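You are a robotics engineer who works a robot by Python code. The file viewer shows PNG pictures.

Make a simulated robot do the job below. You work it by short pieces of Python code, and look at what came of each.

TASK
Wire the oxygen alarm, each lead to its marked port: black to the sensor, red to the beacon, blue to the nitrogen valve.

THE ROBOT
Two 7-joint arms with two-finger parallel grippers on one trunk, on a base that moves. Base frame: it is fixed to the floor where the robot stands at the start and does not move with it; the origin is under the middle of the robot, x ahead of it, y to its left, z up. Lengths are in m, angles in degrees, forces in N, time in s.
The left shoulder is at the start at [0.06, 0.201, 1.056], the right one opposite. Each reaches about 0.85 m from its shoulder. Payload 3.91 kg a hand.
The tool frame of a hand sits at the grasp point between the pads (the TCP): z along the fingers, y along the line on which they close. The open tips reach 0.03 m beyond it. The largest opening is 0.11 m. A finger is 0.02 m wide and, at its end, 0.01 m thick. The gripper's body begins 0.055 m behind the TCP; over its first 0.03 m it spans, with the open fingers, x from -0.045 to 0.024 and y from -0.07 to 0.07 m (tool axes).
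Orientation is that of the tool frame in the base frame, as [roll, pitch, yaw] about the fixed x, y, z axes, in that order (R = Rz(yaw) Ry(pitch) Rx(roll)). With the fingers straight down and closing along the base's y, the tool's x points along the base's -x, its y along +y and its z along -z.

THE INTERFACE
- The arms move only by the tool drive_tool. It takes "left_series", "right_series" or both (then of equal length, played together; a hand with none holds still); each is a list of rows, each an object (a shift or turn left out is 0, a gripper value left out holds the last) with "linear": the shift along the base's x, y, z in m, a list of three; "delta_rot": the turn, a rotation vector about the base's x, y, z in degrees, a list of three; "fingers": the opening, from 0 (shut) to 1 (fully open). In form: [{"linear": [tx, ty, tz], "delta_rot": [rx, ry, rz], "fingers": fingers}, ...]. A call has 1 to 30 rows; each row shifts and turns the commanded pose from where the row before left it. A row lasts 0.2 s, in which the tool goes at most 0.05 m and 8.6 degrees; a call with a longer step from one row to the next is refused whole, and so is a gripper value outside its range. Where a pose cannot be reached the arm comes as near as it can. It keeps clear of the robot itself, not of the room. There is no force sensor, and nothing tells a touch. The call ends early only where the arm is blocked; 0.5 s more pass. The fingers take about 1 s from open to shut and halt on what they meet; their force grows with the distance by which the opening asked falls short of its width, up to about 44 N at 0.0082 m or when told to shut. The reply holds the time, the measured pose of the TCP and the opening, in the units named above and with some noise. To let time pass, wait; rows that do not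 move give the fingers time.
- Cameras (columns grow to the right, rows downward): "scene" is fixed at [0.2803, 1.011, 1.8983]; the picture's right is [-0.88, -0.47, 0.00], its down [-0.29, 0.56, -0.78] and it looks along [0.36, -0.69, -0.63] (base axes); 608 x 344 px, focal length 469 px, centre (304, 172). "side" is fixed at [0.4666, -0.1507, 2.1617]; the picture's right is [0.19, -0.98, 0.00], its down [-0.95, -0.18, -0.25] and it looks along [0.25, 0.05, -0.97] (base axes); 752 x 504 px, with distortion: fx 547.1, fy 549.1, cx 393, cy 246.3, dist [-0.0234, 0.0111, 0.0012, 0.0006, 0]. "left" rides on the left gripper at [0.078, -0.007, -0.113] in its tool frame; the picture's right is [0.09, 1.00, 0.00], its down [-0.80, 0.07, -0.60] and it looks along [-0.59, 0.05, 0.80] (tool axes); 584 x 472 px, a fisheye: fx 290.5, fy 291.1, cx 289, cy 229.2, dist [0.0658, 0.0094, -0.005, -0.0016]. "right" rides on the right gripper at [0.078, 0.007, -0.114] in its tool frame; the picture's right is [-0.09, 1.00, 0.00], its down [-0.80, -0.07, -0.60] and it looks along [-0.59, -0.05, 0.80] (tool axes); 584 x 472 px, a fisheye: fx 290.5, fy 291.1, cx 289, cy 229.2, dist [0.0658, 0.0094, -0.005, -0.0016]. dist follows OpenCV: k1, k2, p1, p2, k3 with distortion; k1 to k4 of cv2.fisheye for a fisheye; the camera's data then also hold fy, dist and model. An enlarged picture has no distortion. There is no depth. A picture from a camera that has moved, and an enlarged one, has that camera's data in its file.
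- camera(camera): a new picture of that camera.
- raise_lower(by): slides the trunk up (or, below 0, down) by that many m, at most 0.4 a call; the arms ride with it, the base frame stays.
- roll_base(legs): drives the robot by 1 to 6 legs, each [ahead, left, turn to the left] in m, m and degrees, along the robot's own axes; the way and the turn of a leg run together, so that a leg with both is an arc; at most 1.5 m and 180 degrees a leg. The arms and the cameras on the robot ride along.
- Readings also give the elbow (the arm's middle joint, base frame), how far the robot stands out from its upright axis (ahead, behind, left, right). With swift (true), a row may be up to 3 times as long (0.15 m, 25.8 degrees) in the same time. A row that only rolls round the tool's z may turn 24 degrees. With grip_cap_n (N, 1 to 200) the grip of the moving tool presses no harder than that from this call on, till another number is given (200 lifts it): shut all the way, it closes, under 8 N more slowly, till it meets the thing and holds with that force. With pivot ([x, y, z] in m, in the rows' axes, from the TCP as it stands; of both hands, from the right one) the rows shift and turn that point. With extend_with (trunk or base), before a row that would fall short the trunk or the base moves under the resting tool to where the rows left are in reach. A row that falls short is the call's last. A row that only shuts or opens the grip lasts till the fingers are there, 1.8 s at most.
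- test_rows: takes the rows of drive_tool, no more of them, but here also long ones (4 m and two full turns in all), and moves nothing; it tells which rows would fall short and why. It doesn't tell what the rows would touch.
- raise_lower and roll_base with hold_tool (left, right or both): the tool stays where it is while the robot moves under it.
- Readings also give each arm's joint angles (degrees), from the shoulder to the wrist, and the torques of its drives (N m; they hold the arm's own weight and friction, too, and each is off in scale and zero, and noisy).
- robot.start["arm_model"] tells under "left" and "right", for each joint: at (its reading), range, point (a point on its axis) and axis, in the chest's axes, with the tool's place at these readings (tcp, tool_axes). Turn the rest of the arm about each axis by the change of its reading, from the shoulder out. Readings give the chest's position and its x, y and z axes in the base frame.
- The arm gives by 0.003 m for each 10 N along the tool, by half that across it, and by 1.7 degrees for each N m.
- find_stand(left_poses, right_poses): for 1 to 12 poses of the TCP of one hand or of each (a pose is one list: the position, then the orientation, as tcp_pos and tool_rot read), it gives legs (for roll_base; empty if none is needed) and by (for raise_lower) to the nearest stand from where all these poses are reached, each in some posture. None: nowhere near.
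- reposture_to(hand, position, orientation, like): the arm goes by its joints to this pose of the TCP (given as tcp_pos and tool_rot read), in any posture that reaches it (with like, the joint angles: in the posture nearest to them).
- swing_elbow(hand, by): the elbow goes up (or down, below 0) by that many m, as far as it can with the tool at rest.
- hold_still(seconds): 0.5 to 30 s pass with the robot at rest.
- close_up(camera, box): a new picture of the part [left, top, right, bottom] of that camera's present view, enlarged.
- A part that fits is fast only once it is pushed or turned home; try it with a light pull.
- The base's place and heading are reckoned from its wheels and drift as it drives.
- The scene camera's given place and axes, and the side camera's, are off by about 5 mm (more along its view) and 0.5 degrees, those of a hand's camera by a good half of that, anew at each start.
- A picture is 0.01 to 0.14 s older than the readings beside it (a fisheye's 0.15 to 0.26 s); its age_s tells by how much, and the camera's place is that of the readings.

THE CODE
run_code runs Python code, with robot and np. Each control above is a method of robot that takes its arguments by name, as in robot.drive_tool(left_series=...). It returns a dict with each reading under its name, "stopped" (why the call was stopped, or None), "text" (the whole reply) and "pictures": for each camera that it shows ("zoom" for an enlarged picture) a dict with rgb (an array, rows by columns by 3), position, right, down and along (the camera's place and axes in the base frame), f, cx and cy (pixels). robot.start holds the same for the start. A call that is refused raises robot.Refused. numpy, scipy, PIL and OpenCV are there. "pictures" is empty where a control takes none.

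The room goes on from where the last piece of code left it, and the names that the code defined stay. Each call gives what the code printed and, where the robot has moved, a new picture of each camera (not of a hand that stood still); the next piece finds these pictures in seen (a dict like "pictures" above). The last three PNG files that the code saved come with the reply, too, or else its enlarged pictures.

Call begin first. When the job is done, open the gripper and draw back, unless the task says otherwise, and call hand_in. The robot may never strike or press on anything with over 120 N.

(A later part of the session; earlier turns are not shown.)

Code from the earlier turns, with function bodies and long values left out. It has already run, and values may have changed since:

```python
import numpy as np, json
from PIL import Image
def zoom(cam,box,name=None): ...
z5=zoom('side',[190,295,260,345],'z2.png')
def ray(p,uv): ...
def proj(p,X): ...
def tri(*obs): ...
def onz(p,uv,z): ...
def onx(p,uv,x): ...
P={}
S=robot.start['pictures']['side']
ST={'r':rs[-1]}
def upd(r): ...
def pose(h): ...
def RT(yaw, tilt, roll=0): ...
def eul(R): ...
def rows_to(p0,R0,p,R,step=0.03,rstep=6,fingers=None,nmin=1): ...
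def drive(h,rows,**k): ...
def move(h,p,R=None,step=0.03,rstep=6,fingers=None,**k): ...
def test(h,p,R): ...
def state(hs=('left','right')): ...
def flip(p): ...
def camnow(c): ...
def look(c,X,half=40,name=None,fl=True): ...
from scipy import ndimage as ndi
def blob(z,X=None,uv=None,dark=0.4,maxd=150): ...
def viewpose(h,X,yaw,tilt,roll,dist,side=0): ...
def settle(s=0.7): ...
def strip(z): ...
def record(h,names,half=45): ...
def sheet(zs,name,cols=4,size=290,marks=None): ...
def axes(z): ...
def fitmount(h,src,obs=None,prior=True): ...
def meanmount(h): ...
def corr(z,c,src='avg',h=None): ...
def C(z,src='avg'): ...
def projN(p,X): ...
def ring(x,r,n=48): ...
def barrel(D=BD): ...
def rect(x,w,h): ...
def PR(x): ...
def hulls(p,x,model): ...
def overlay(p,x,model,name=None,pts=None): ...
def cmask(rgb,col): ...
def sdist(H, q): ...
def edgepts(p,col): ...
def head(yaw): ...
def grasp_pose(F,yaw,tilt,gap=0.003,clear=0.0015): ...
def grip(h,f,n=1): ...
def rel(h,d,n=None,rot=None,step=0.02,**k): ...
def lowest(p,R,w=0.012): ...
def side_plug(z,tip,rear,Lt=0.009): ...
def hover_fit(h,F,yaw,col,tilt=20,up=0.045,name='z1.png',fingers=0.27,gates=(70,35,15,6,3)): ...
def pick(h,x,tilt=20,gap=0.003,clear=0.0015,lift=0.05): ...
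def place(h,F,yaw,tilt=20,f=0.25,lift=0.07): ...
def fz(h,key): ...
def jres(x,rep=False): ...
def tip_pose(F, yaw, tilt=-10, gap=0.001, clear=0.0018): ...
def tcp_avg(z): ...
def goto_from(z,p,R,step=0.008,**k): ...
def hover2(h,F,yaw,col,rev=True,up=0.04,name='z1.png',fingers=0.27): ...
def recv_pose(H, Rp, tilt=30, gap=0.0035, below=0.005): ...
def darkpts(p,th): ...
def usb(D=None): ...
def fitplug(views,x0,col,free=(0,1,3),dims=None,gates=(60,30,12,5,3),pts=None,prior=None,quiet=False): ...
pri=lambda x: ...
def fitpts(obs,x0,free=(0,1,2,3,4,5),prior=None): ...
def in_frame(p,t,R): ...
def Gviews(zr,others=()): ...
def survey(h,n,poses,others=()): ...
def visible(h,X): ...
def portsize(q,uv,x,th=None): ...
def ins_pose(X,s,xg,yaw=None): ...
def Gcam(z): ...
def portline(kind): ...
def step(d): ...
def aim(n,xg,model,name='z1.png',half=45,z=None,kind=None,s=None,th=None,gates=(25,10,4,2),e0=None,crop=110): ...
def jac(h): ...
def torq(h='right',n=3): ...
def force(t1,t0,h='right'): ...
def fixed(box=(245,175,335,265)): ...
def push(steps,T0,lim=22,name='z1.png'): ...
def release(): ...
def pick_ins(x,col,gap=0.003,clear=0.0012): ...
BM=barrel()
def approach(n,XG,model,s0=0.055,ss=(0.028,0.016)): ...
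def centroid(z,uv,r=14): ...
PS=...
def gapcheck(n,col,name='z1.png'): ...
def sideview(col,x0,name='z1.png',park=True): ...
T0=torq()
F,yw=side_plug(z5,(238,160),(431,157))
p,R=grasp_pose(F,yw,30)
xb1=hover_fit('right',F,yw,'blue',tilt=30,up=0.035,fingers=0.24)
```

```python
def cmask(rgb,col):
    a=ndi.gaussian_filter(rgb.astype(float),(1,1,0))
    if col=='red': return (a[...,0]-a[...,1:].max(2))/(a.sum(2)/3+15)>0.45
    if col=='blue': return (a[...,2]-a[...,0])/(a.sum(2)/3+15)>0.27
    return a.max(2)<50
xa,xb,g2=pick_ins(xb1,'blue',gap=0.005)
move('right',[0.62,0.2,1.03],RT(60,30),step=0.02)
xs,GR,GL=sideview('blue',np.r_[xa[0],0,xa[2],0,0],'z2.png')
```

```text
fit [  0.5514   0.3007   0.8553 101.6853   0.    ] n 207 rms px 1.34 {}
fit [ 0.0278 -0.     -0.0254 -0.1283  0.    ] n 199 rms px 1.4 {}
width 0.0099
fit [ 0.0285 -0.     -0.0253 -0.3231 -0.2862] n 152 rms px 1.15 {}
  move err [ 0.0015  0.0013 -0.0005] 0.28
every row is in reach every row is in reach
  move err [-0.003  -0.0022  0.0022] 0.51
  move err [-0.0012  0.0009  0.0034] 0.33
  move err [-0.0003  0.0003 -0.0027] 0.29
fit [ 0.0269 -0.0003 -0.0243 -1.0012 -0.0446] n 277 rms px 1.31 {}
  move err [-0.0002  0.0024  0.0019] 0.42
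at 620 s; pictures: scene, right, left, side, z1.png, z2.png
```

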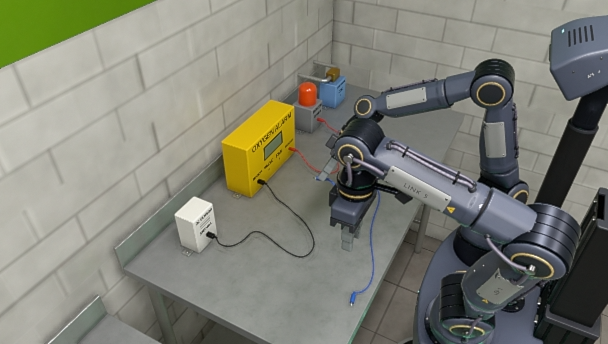

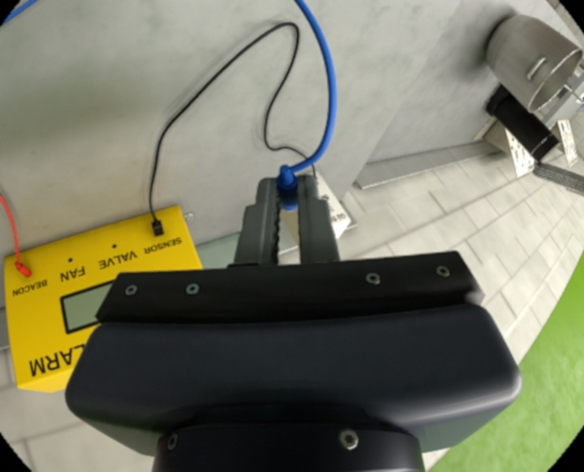

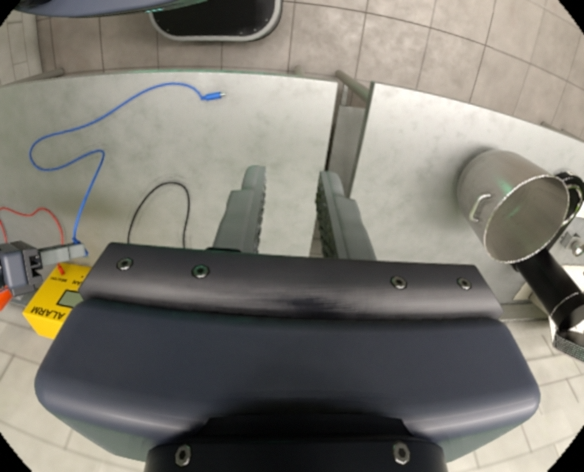

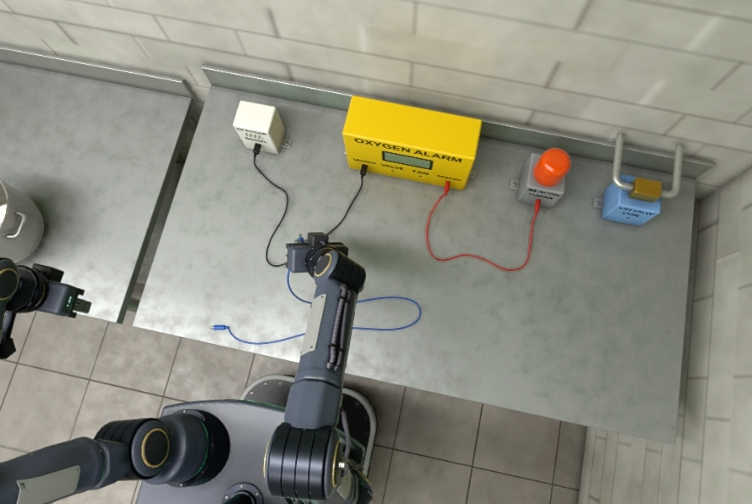

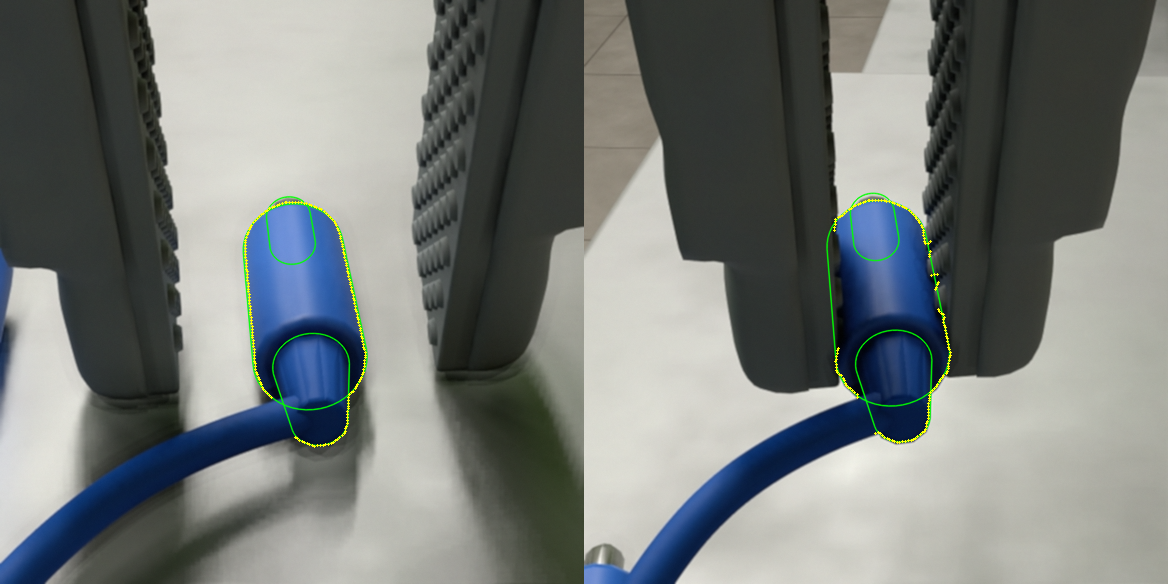

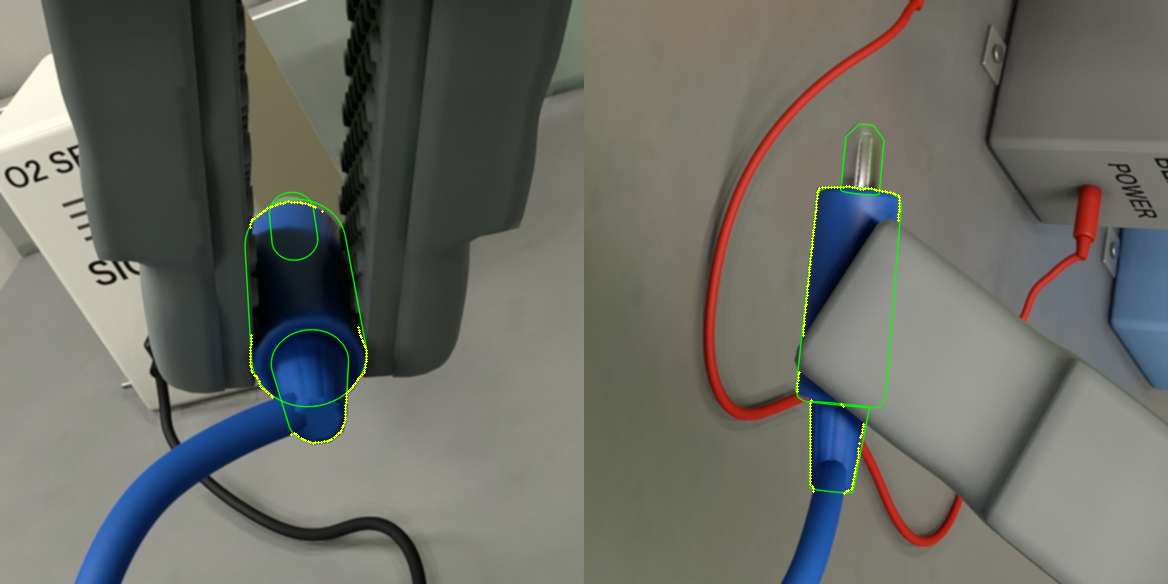

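```python
XG=np.r_[0.0272,0.0,-0.0246,0,-0.1,0]
print(test('right',[0.76,-0.05,1.22],RT(0,35)))
move('right',[0.76,-0.05,1.22],RT(0,35),step=0.02);state(['right'])
r=upd(robot.roll_base(legs=[[0.0,-0.22,0]]))
r=upd(robot.roll_base(legs=[[0.0,-0.225,0]]));settle();state()
```

```text
every row is in reach
right [0.7583, -0.0496, 1.2199] [179.9, 35.0, 179.7] w 0.0099 q [-66.2, 36.7, -79.0, 75.4, 21.5, 58.3, -9.2] el [0.3342, -0.0053, 1.3721]
base [0.1869, 0.1148, 0.0] chest [0.1919, 0.1148, 1.055] out [0.594, 0.287, 0.357, 0.293] t 622.2
left [0.4894, -0.0236, 1.2492] [-180.0, -0.4, 179.8] w 0.0277 q [15.7, -11.0, 20.2, 86.2, -16.8, 105.4, -0.1] el [0.1845, -0.0215, 1.3735]
right [0.7571, -0.4878, 1.2197] [179.9, 34.7, 179.6] w 0.0099 q [-66.1, 36.7, -78.9, 75.4, 21.5, 58.2, -9.2] el [0.3279, -0.4434, 1.3751]
base [0.1933, -0.3189, -0.5] chest [0.1887, -0.3225, 1.0565] out [0.595, 0.287, 0.357, 0.293] t 627.9
at 628 s; pictures: scene, right, left, side
```

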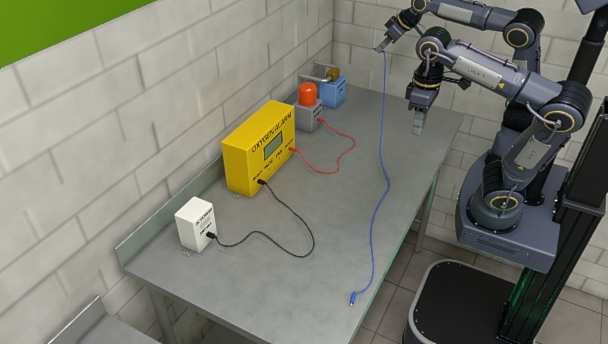

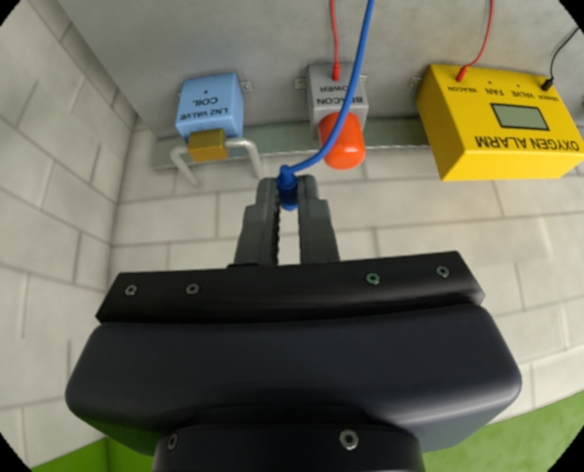

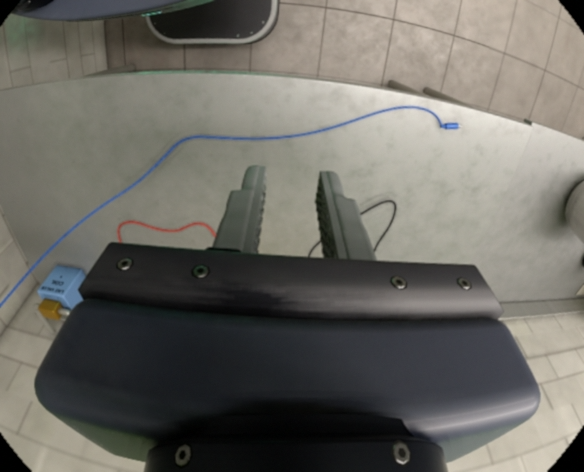

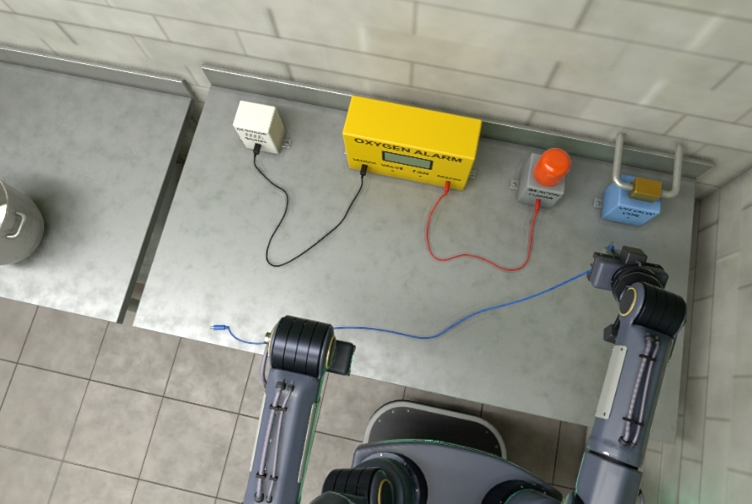

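```python
P['valve']=PS['valve']+(P['beac']-PS['beac'])
move('right',[0.80,-0.55,1.03],RT(0,32),step=0.02)
o,ob=survey('right','valve',[([0.85,-0.55,0.94],RT(0,32)),([0.82,-0.53,0.95],RT(0,32)),([0.85,-0.705,0.94],RT(0,32))]);state(['right'])
for q,uv in ob['valve']: print(onz(q,uv,0.8953))
```

```text
move err [0.0014 0.0028 0.0003] 0.2
  move err [-0.0005 -0.002   0.0009] 0.14
  move err [ 0.0014 -0.0014 -0.0015] 0.22
valve [ 0.9665 -0.6301  0.8947] [0.0, 0.0004, 0.0003] was [ 0.9613 -0.6336  0.8953]
right [0.8486, -0.7035, 0.9415] [179.8, 32.1, -180.0] w 0.0099 q [-6.4, 49.6, -42.4, 71.5, 41.7, 34.4, -48.2] el [0.4987, -0.576, 1.2726]
base [0.1933, -0.3189, -0.5] chest [0.1893, -0.3231, 1.0565] out [0.689, 0.287, 0.356, 0.436] t 637.7
[ 0.9649 -0.6295  0.8953]
[ 0.966  -0.6298  0.8953]
[ 0.9642 -0.6306  0.8953]
at 638 s; pictures: scene, right, side, z1.png
```

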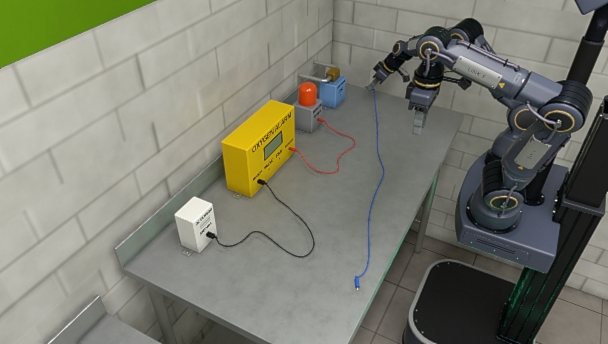

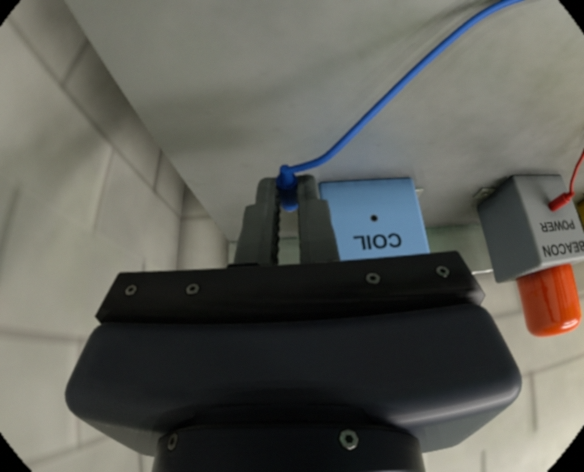

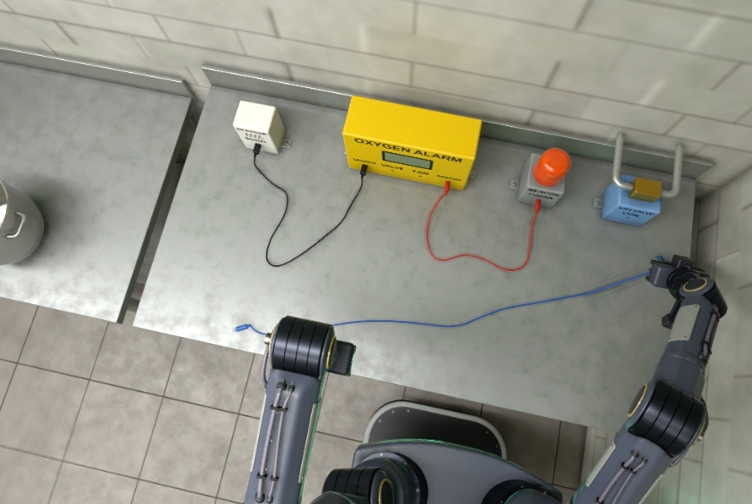

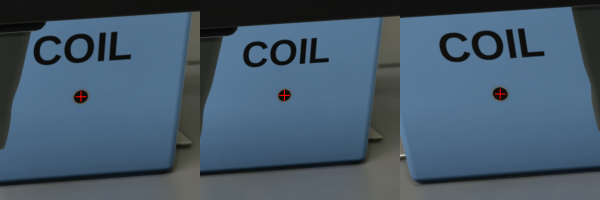

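```python
P['valve']=np.array([0.9655,-0.6300,0.8951]);PYAW=-0.7
e,z=approach('valve',XG,BM,ss=(0.028,0.017));state(['right'])
```

```text
every row is in reach
by readings [54.3299 -0.267   1.1905]  plug angles [-0.757   0.1661  0.1413]
by picture: y,z mm [-0.4989  1.1808] n 82 rms 0.27
by readings [28.8374 -0.8829 -1.1565]  plug angles [-0.7932  0.1257  0.1669]
by picture: y,z mm [ 0.0383 -0.1552] n 97 rms 0.35
by readings [16.808  -0.1033 -0.1152]  plug angles [-0.7707  0.1509  0.1263]
by picture: y,z mm [ 0.2853 -0.5211] n 70 rms 0.31
right [0.922, -0.6301, 0.9205] [179.8, 29.8, 179.1] w 0.0099 q [-10.2, 64.3, -46.5, 52.7, 37.8, 41.5, -28.7] el [0.5475, -0.5285, 1.2113]
base [0.1933, -0.3189, -0.5] chest [0.1902, -0.3219, 1.0565] out [0.76, 0.287, 0.356, 0.358] t 644.1
at 644 s; pictures: scene, right, side, z1.png, z2.png, z3.png
```

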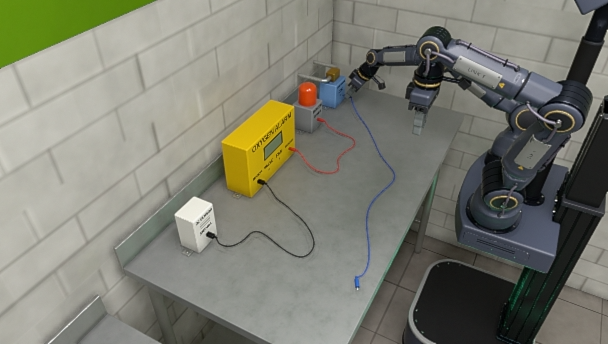

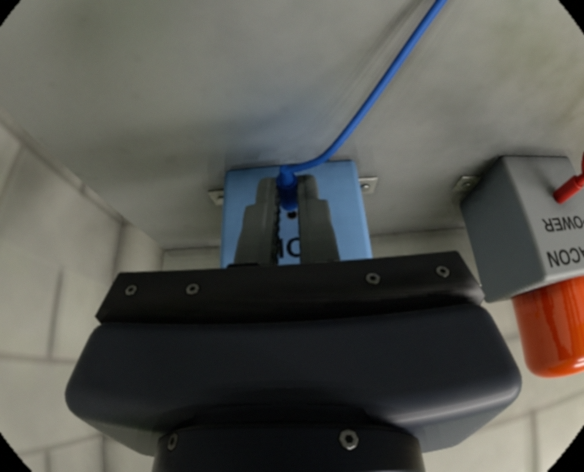

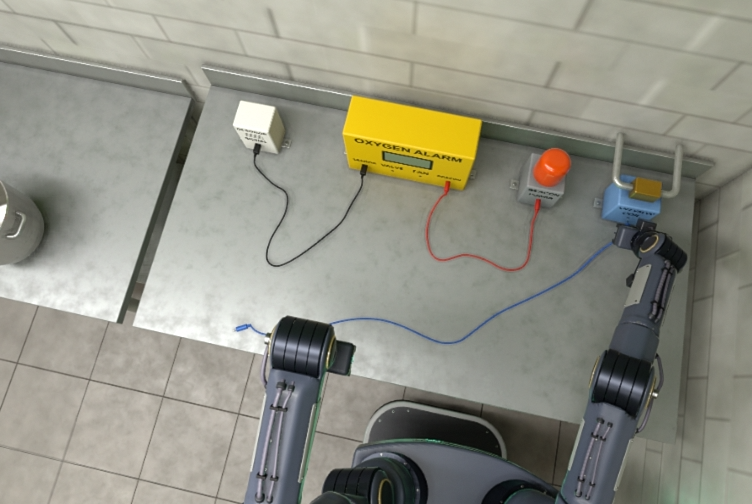

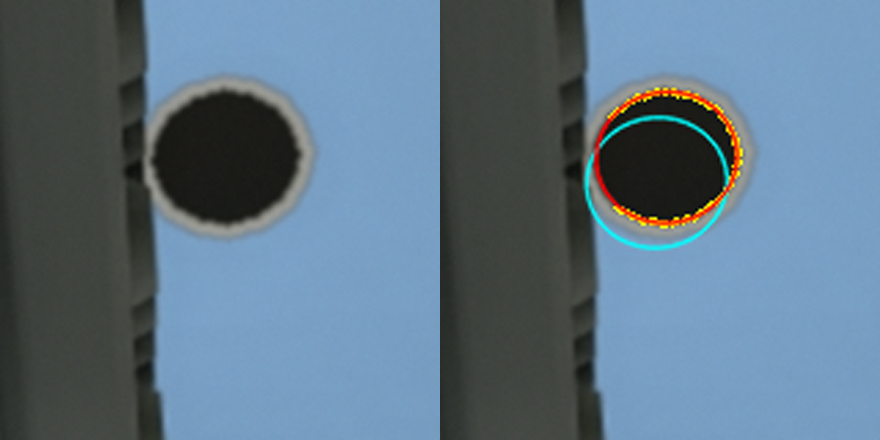

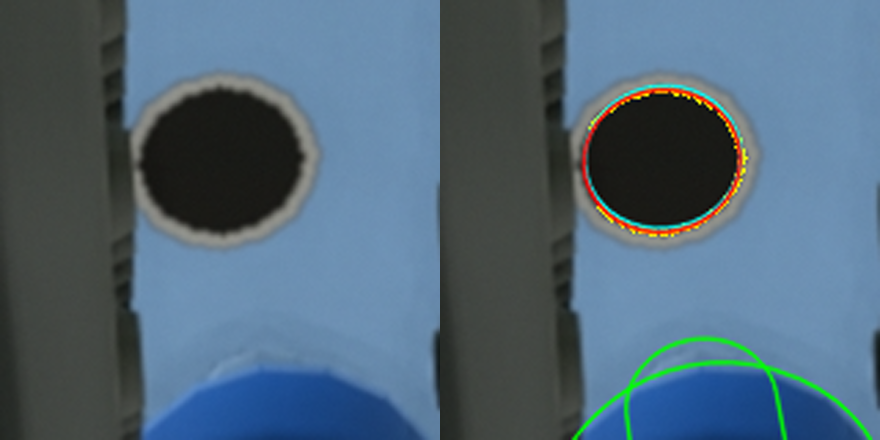

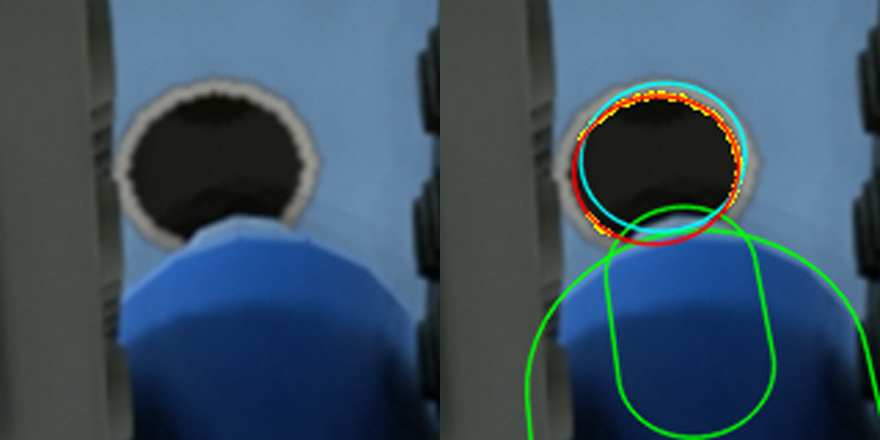

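```python
step([0.002,0.0003,-0.0003]);T0=torq()
zs=push([0.005,0.003,0.003,0.003,0.003,0.002,0.002,0.002,0.002,0.002],T0,lim=19)
```

```text
0.005 force [-0.  0. -0.] [ 0.9292 -0.6289  0.9187] [179.8, 29.8, 179.1] 0.0106
0.008 force [ 2.5  1.6 -0.6] [ 0.9317 -0.6279  0.9197] [179.9, 29.5, 179.0] 0.0106
0.011 force [ 5.8  0.2 -1.1] [ 0.9337 -0.6294  0.9216] [179.8, 29.4, 179.1] 0.0106
0.014 force [ 9.7  0.9 -1.5] [ 0.9361 -0.6289  0.9202] [179.9, 29.1, 179.1] 0.0106
0.017 force [ 8.   1.4 -2.3] [ 0.9393 -0.6276  0.9199] [179.8, 29.3, 178.9] 0.0106
0.019 force [10.6  1.3 -2.5] [ 0.9392 -0.6288  0.9208] [179.9, 29.2, 179.0] 0.0106
0.021 force [15.2  0.9 -1.6] [ 0.9394 -0.6289  0.921 ] [179.8, 28.8, 179.1] 0.0106
0.023 force [19.8  0.3 -1.9] [ 0.9395 -0.6289  0.9211] [179.7, 28.4, 179.0] 0.0106
at 659 s; pictures: scene, right, side, z1.png
```

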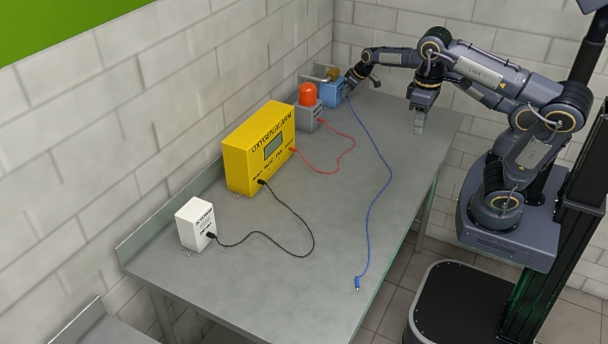

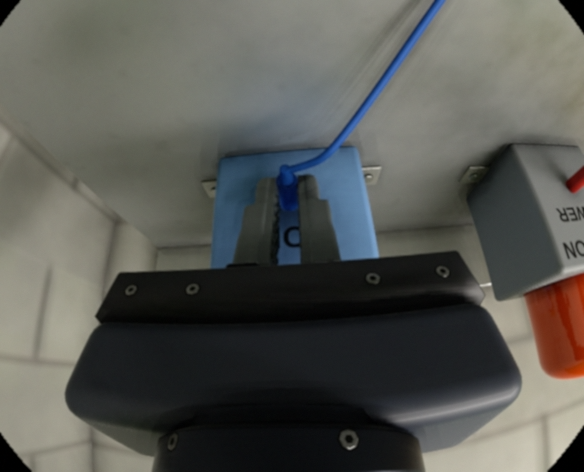

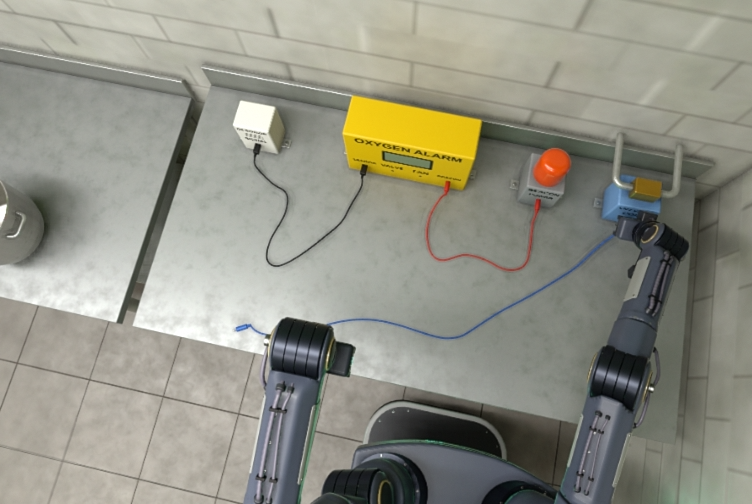

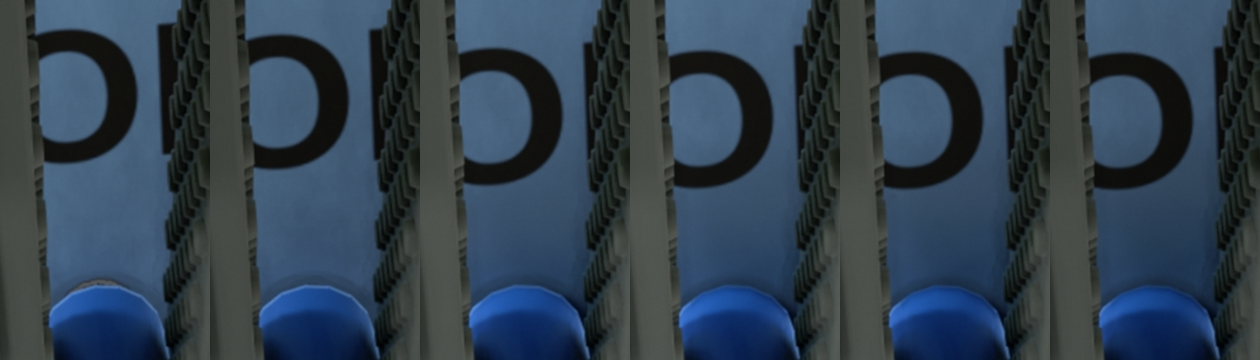

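```python
zs=push([-0.004,-0.004,-0.002,0.004,0.004,-0.005],T0,lim=40,name='z3.png')
release();move('right',[0.78,-0.52,1.06],RT(0,30));move('right',[0.64,-0.50,1.12],RT(20,25));settle()
def cmask(rgb,col,_c=cmask):
    if col=='blue2':
        a=ndi.gaussian_filter(rgb.astype(float),(1,1,0));return (a[...,2]-a[...,0])/(a.sum(2)/3+15)>0.8
    return _c(rgb,col)
Image.fromarray(gapcheck('valve','blue2')).save('z1.png');s2=look('scene',PS['valve']+[-0.015,0,0],40,'z2.png')
```

```text
-0.004 force [10.7  1.  -1.1] [ 0.9393 -0.6289  0.9208] [179.8, 29.1, 179.2] 0.0106
-0.008 force [1.3 1.8 1. ] [ 0.9391 -0.6288  0.9205] [179.9, 29.6, 179.1] 0.0106
-0.01 force [-2.9  1.8  1.1] [ 0.9389 -0.6289  0.9204] [179.9, 29.8, 179.0] 0.0106
-0.006 force [ 4.1  2.1 -0.1] [ 0.9391 -0.6288  0.9206] [179.9, 29.4, 179.1] 0.0106
-0.002 force [13.7  2.7 -1.3] [ 0.9394 -0.6288  0.9209] [-180.0, 29.0, 179.2] 0.0106
-0.007 force [4.  1.7 0.2] [ 0.9392 -0.6288  0.9206] [180.0, 29.4, 179.2] 0.0106
  move err [ 0.0027 -0.0002 -0.0005] 0.2
fit [ 0.9742 -0.639   0.8855 -2.0253  0.    ] n 113 rms px 0.88 {}
valve face minus port, mm [-0.2037  0.4063  0.    ]
at 676 s; pictures: scene, right, side, z3.png, z1.png, z2.png
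```

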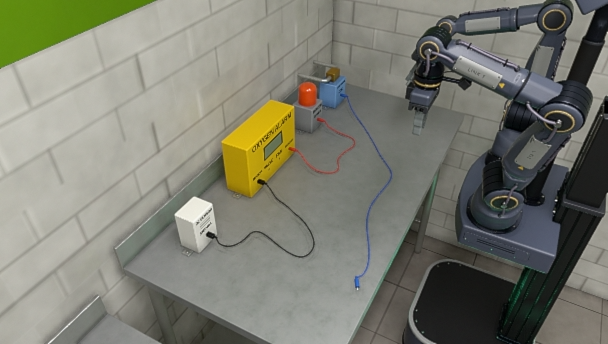

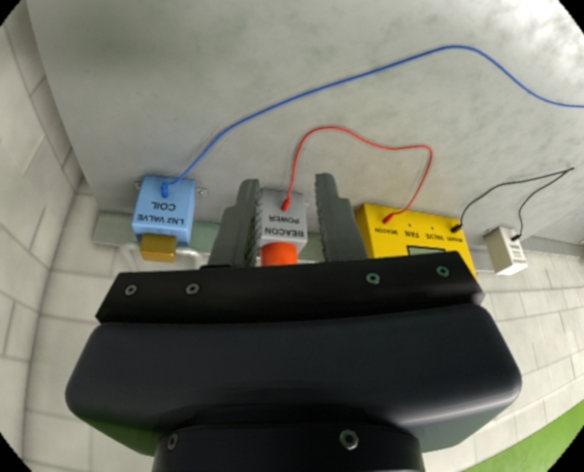

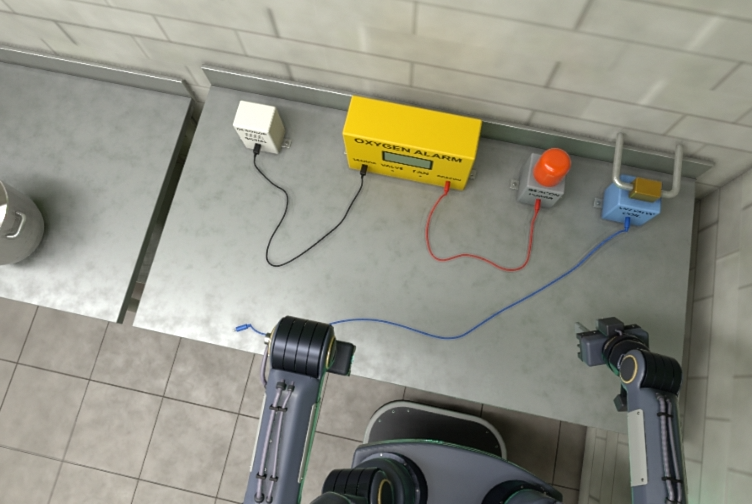

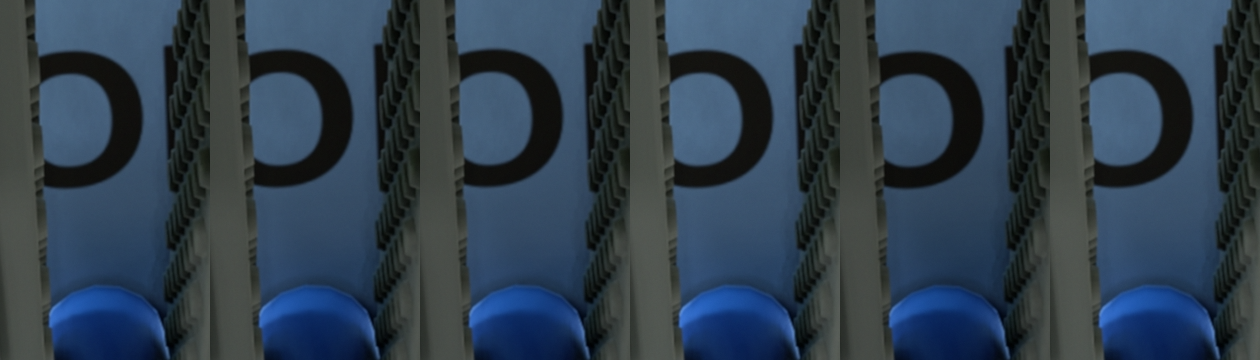

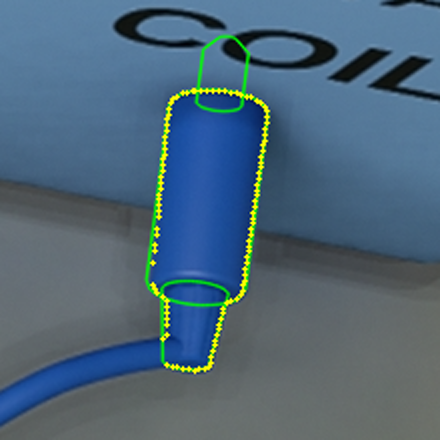

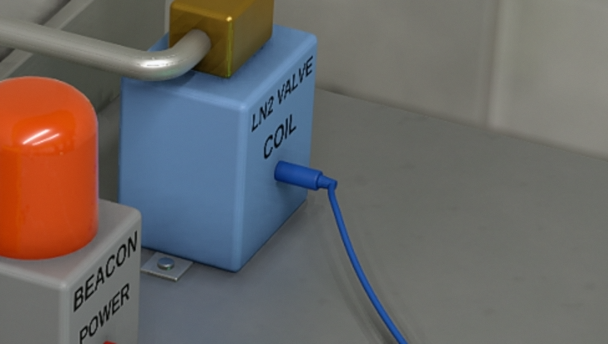

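```python
r=upd(robot.roll_base(legs=[[-0.003,0.44,0]]));settle();state()
move('left',[0.47,ST['r']['robot x, y, heading'][1]+0.38,1.25],RT(0,0))
vp=[viewpose('right',P['aV'],*a) for a in [(30,35,0,0.28),(0,35,0,0.27),(-30,35,0,0.28)]]
print([v[0] for v in vp])
move('right',vp[0][0]+[-0.05,0,0.05],vp[0][1],fingers=1.0)
o,ob=survey('right','aV',vp,['aF'])
s1=look('side',[0.53,0.22,0.85],40,'z2.png')
```

```text
left [0.4861, 0.4152, 1.2482] [-179.9, -0.5, -179.6] w 0.0277 q [15.7, -11.0, 20.1, 86.3, -16.8, 105.3, -0.1] el [0.1835, 0.4115, 1.3722]
right [0.6419, -0.0581, 1.1179] [179.9, 25.1, -159.4] w 0.0305 q [-82.7, 17.9, -81.8, 104.3, 7.8, 50.0, -23.6] el [0.2645, -0.0996, 1.3925]
base [0.1902, 0.1147, 0.3] chest [0.1884, 0.1136, 1.0563] out [0.483, 0.287, 0.357, 0.287] t 679.0
[array([ 0.8569, -0.1101,  0.9529]), array([ 0.8502, -0.0456,  0.9491]), array([0.8596, 0.0189, 0.9529])]
  move err [-0.0006  0.0029 -0.0002] 0.48
  move err [-0.0003 -0.0022  0.0006] 0.61
aV [ 0.9731 -0.0492  0.8949] [0.0002, 0.0007, 0.0006] was [ 0.97   -0.0479  0.8952]
aF [ 0.9725 -0.1192  0.895 ] [0.0002, 0.0007, 0.0007] was [ 0.9686 -0.1176  0.8955]
at 689 s; pictures: scene, right, left, side, z1.png, z2.png
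```

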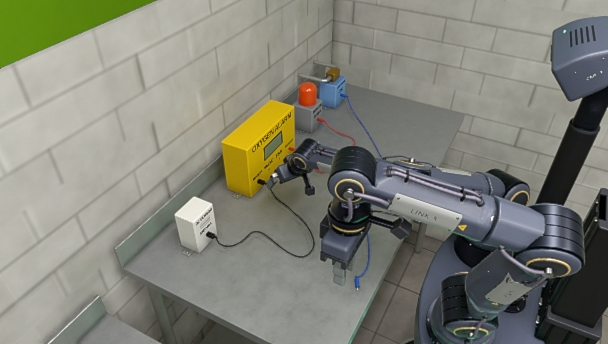

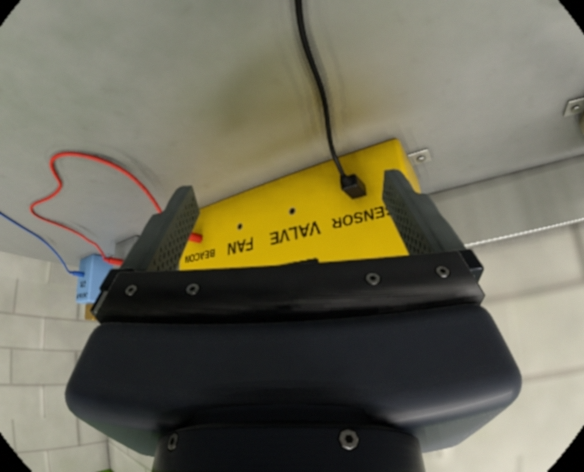

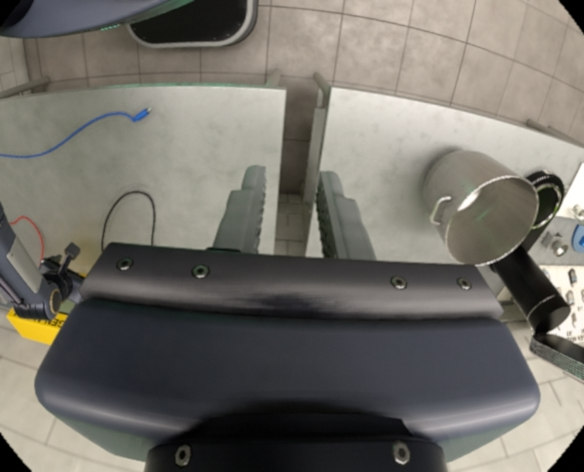

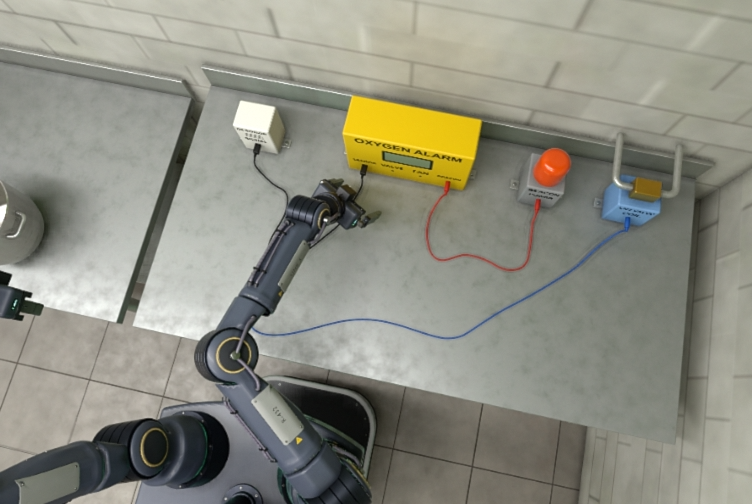

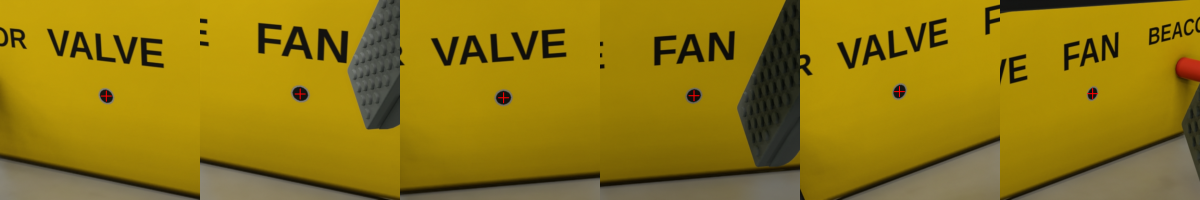

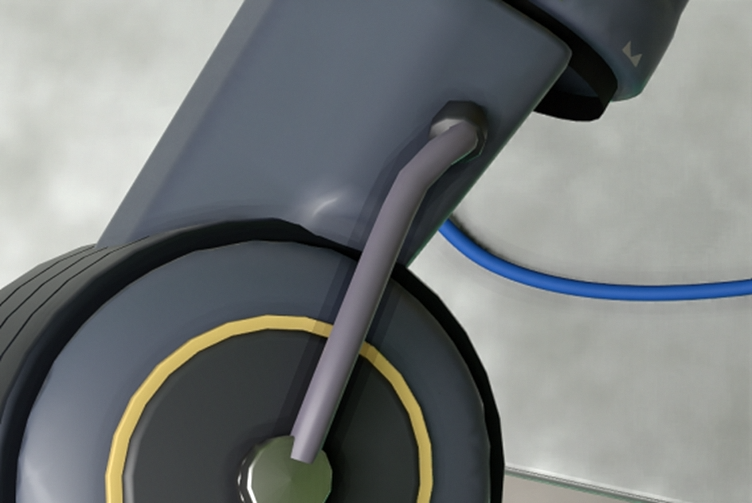

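```python
P['aV']=o['aV']
move('right',[0.74,0.0,1.05],RT(10,30),fingers=0.24)
r=upd(robot.swing_elbow(hand='right',by=0.1));state(['right'])
F,yw=side_plug(S,(233,331),(249,325));print(F,yw)
g=look('left',F-0.013*head(yw),40);G=C(g)
x,m,d,sel=fitplug([G],np.r_[F,yw,0],'blue',gates=(60,30,12,5,3));overlay(G,x,m,'z1.png',sel[0])
p,R=grasp_pose(x,x[3],30);print(p,test('right',p+[0,0,0.06],R))
```

```text
right [0.741, -0.0001, 1.0485] [-179.9, 30.0, -170.1] w 0.026 q [-55.4, 36.1, -54.6, 96.9, 17.1, 33.2, -13.1] el [0.3611, -0.0252, 1.3688]
base [0.1902, 0.1147, 0.3] chest [0.1893, 0.1139, 1.0566] out [0.579, 0.287, 0.435, 0.297] t 691.9
[0.5209 0.2417 0.8553] 121.8560964759934
fit [  0.5226   0.2389   0.8553 118.696    0.    ] n 91 rms px 0.53 {}
[0.5354 0.2155 0.8818] every row is in reach
at 692 s; pictures: scene, right, side, z1.png
```

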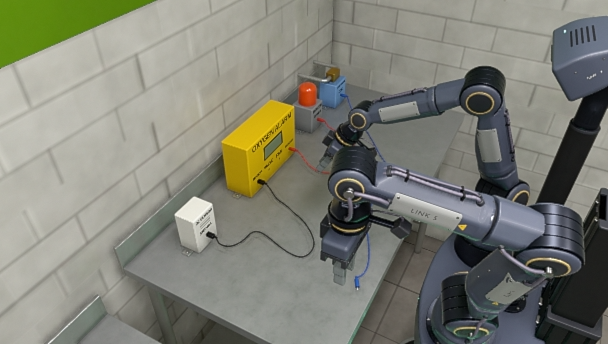

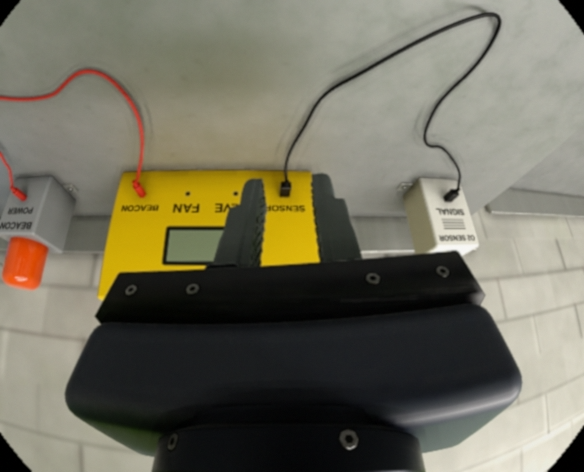

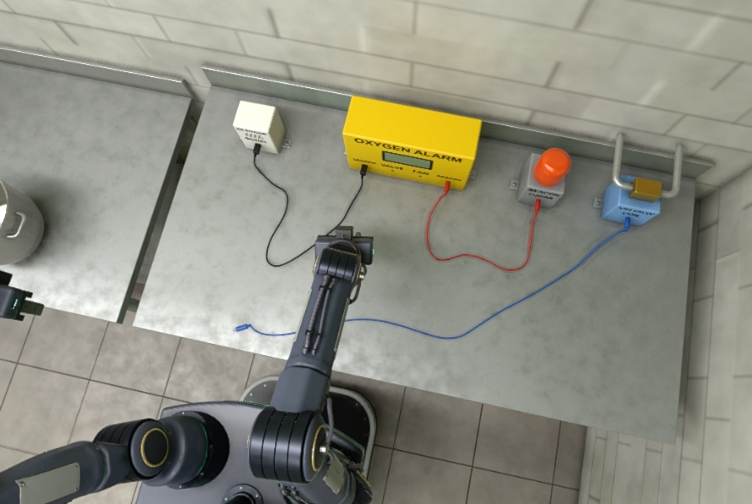

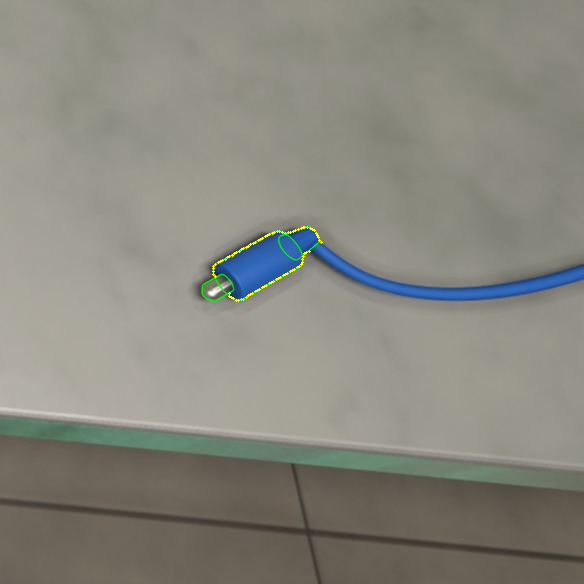

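```python
move('right',[0.60,0.15,1.02],RT(85,30))
xb2=hover_fit('right',x[:3],x[3],'blue',tilt=30,up=0.035,fingers=0.24,name='z3.png')
xa,xb,g2=pick_ins(xb2,'blue',gap=0.005)
move('right',[0.62,0.15,1.03],RT(65,30),step=0.02)
xs,GR,GL=sideview('blue',np.r_[xa[0],0,xa[2],0,0],'z2.png')
```

```text
move err [-0.0009  0.0014 -0.0012] 0.37
fit [  0.5192   0.2391   0.8553 119.098    0.    ] n 170 rms px 1.19 {}
fit [  0.5198   0.2387   0.8553 119.1872   0.    ] n 223 rms px 1.41 {}
fit [ 0.0286 -0.0012 -0.0267 -0.1085  0.    ] n 198 rms px 1.28 {}
width 0.0103
fit [ 0.0294  0.0001 -0.0278  0.0507  0.2381] n 156 rms px 1.07 {}
every row is in reach every row is in reach
  move err [-0.0006  0.0012 -0.0015] 0.33
fit [ 0.0276 -0.0002 -0.0267 -0.6912  0.5669] n 302 rms px 1.36 {}
  move err [-0.0018  0.0007 -0.0017] 0.41
at 722 s; pictures: scene, right, left, side, z3.png, z1.png, z2.png
```

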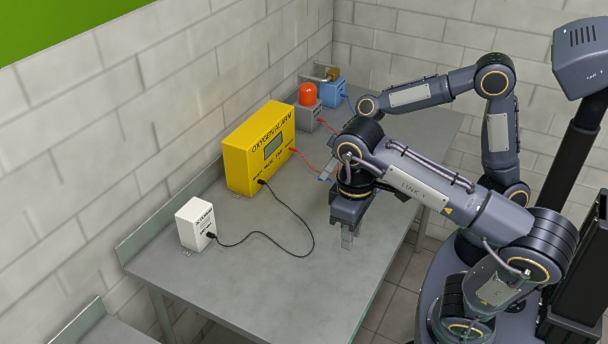

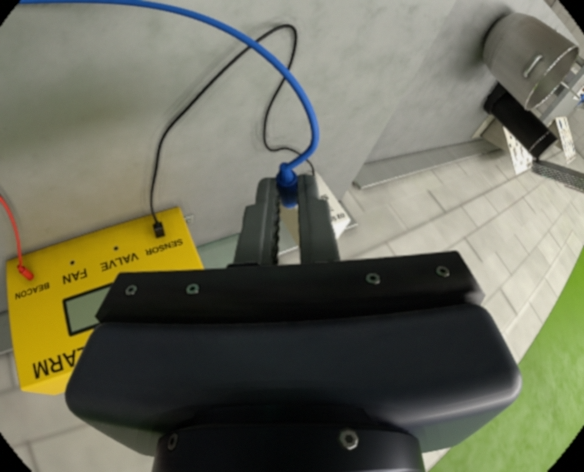

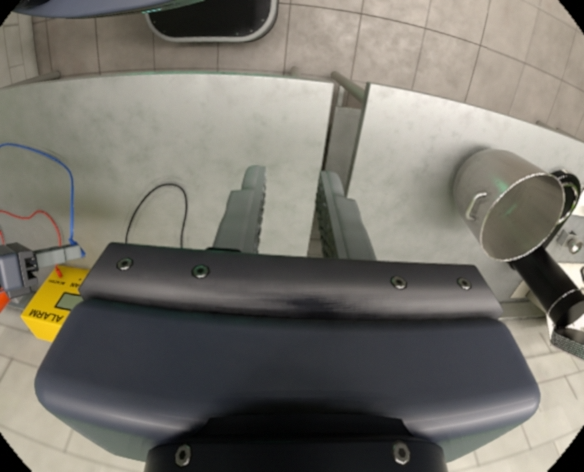

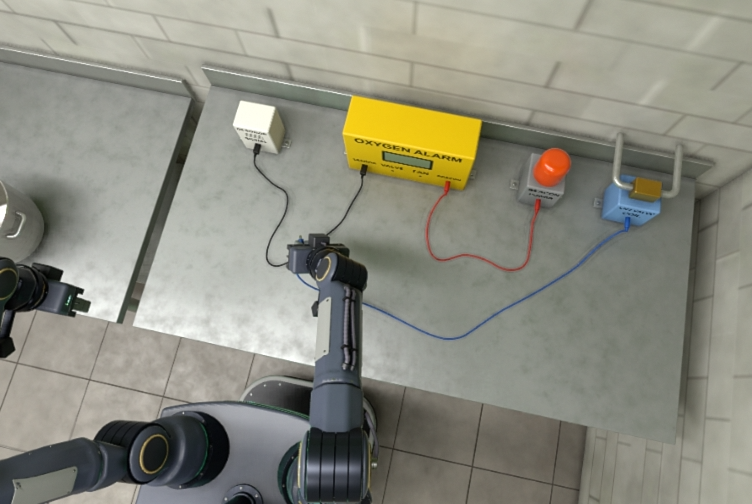

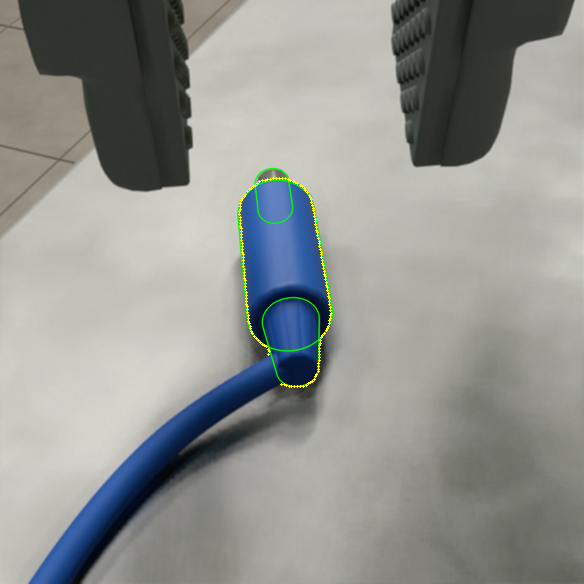

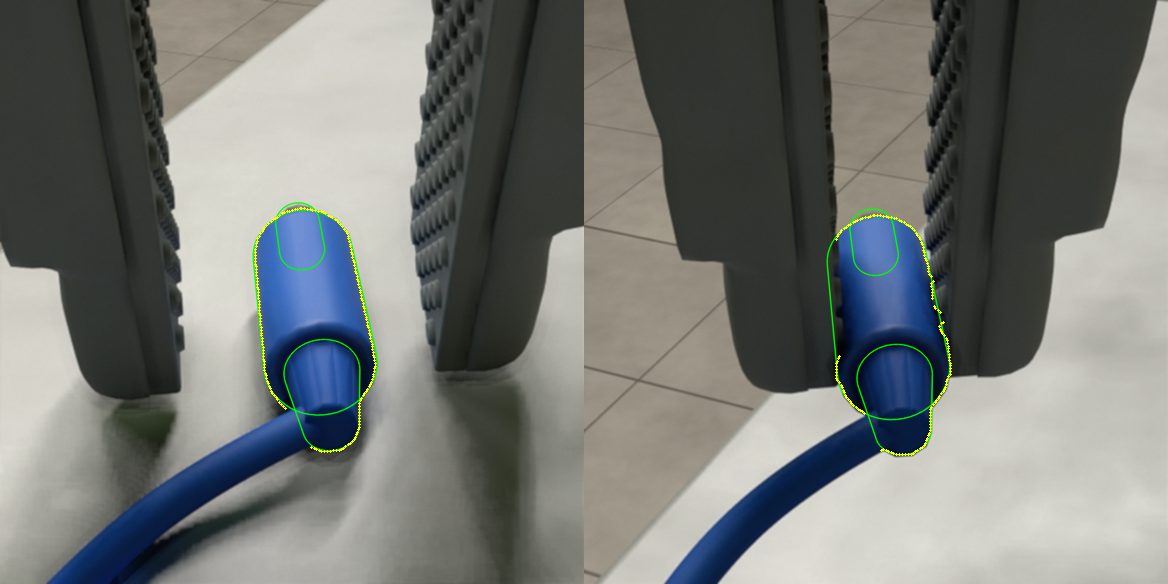

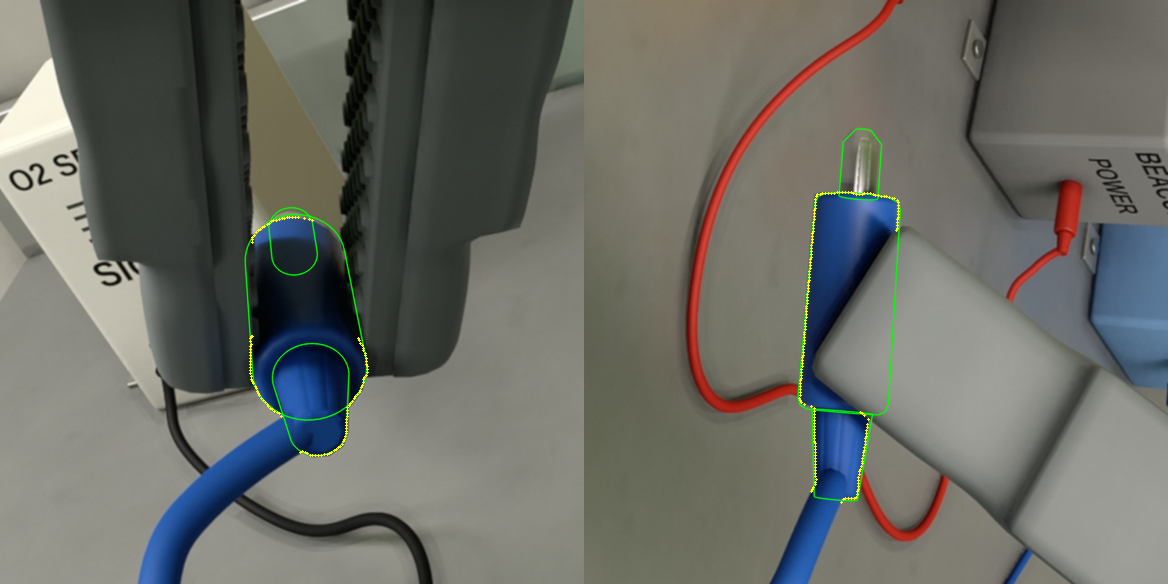

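```python
XG=np.r_[0.0278,0.0,-0.0269,0,0.5,0];PYAW=-0.7
move('right',[0.80,-0.03,1.0],RT(0,30),step=0.02)
e,z=approach('aV',XG,BM,ss=(0.028,0.017));state(['right'])
```

```text
every row is in reach
by readings [54.4245  0.1498  0.1362]  plug angles [-0.9076 -0.0281  0.1141]
by picture: y,z mm [ 0.1811 -0.3362] n 80 rms 0.35
by readings [27.2011  0.2499 -0.627 ]  plug angles [-0.8682 -0.0691  0.1433]
by picture: y,z mm [ 0.2003 -0.4421] n 95 rms 0.43
by readings [17.4745 -0.8411  0.0551]  plug angles [-0.8406 -0.0634  0.1853]
by picture: y,z mm [-0.2124  0.2941] n 92 rms 0.38
right [0.9279, -0.0479, 0.922] [179.7, 30.6, 179.0] w 0.0103 q [-23.2, 67.6, -44.3, 55.2, 26.8, 37.0, -8.6] el [0.5355, -0.014, 1.22]
base [0.1902, 0.1147, 0.3] chest [0.1893, 0.1161, 1.0567] out [0.763, 0.287, 0.368, 0.293] t 731.1
at 731 s; pictures: scene, right, side, z1.png, z2.png, z3.png
```

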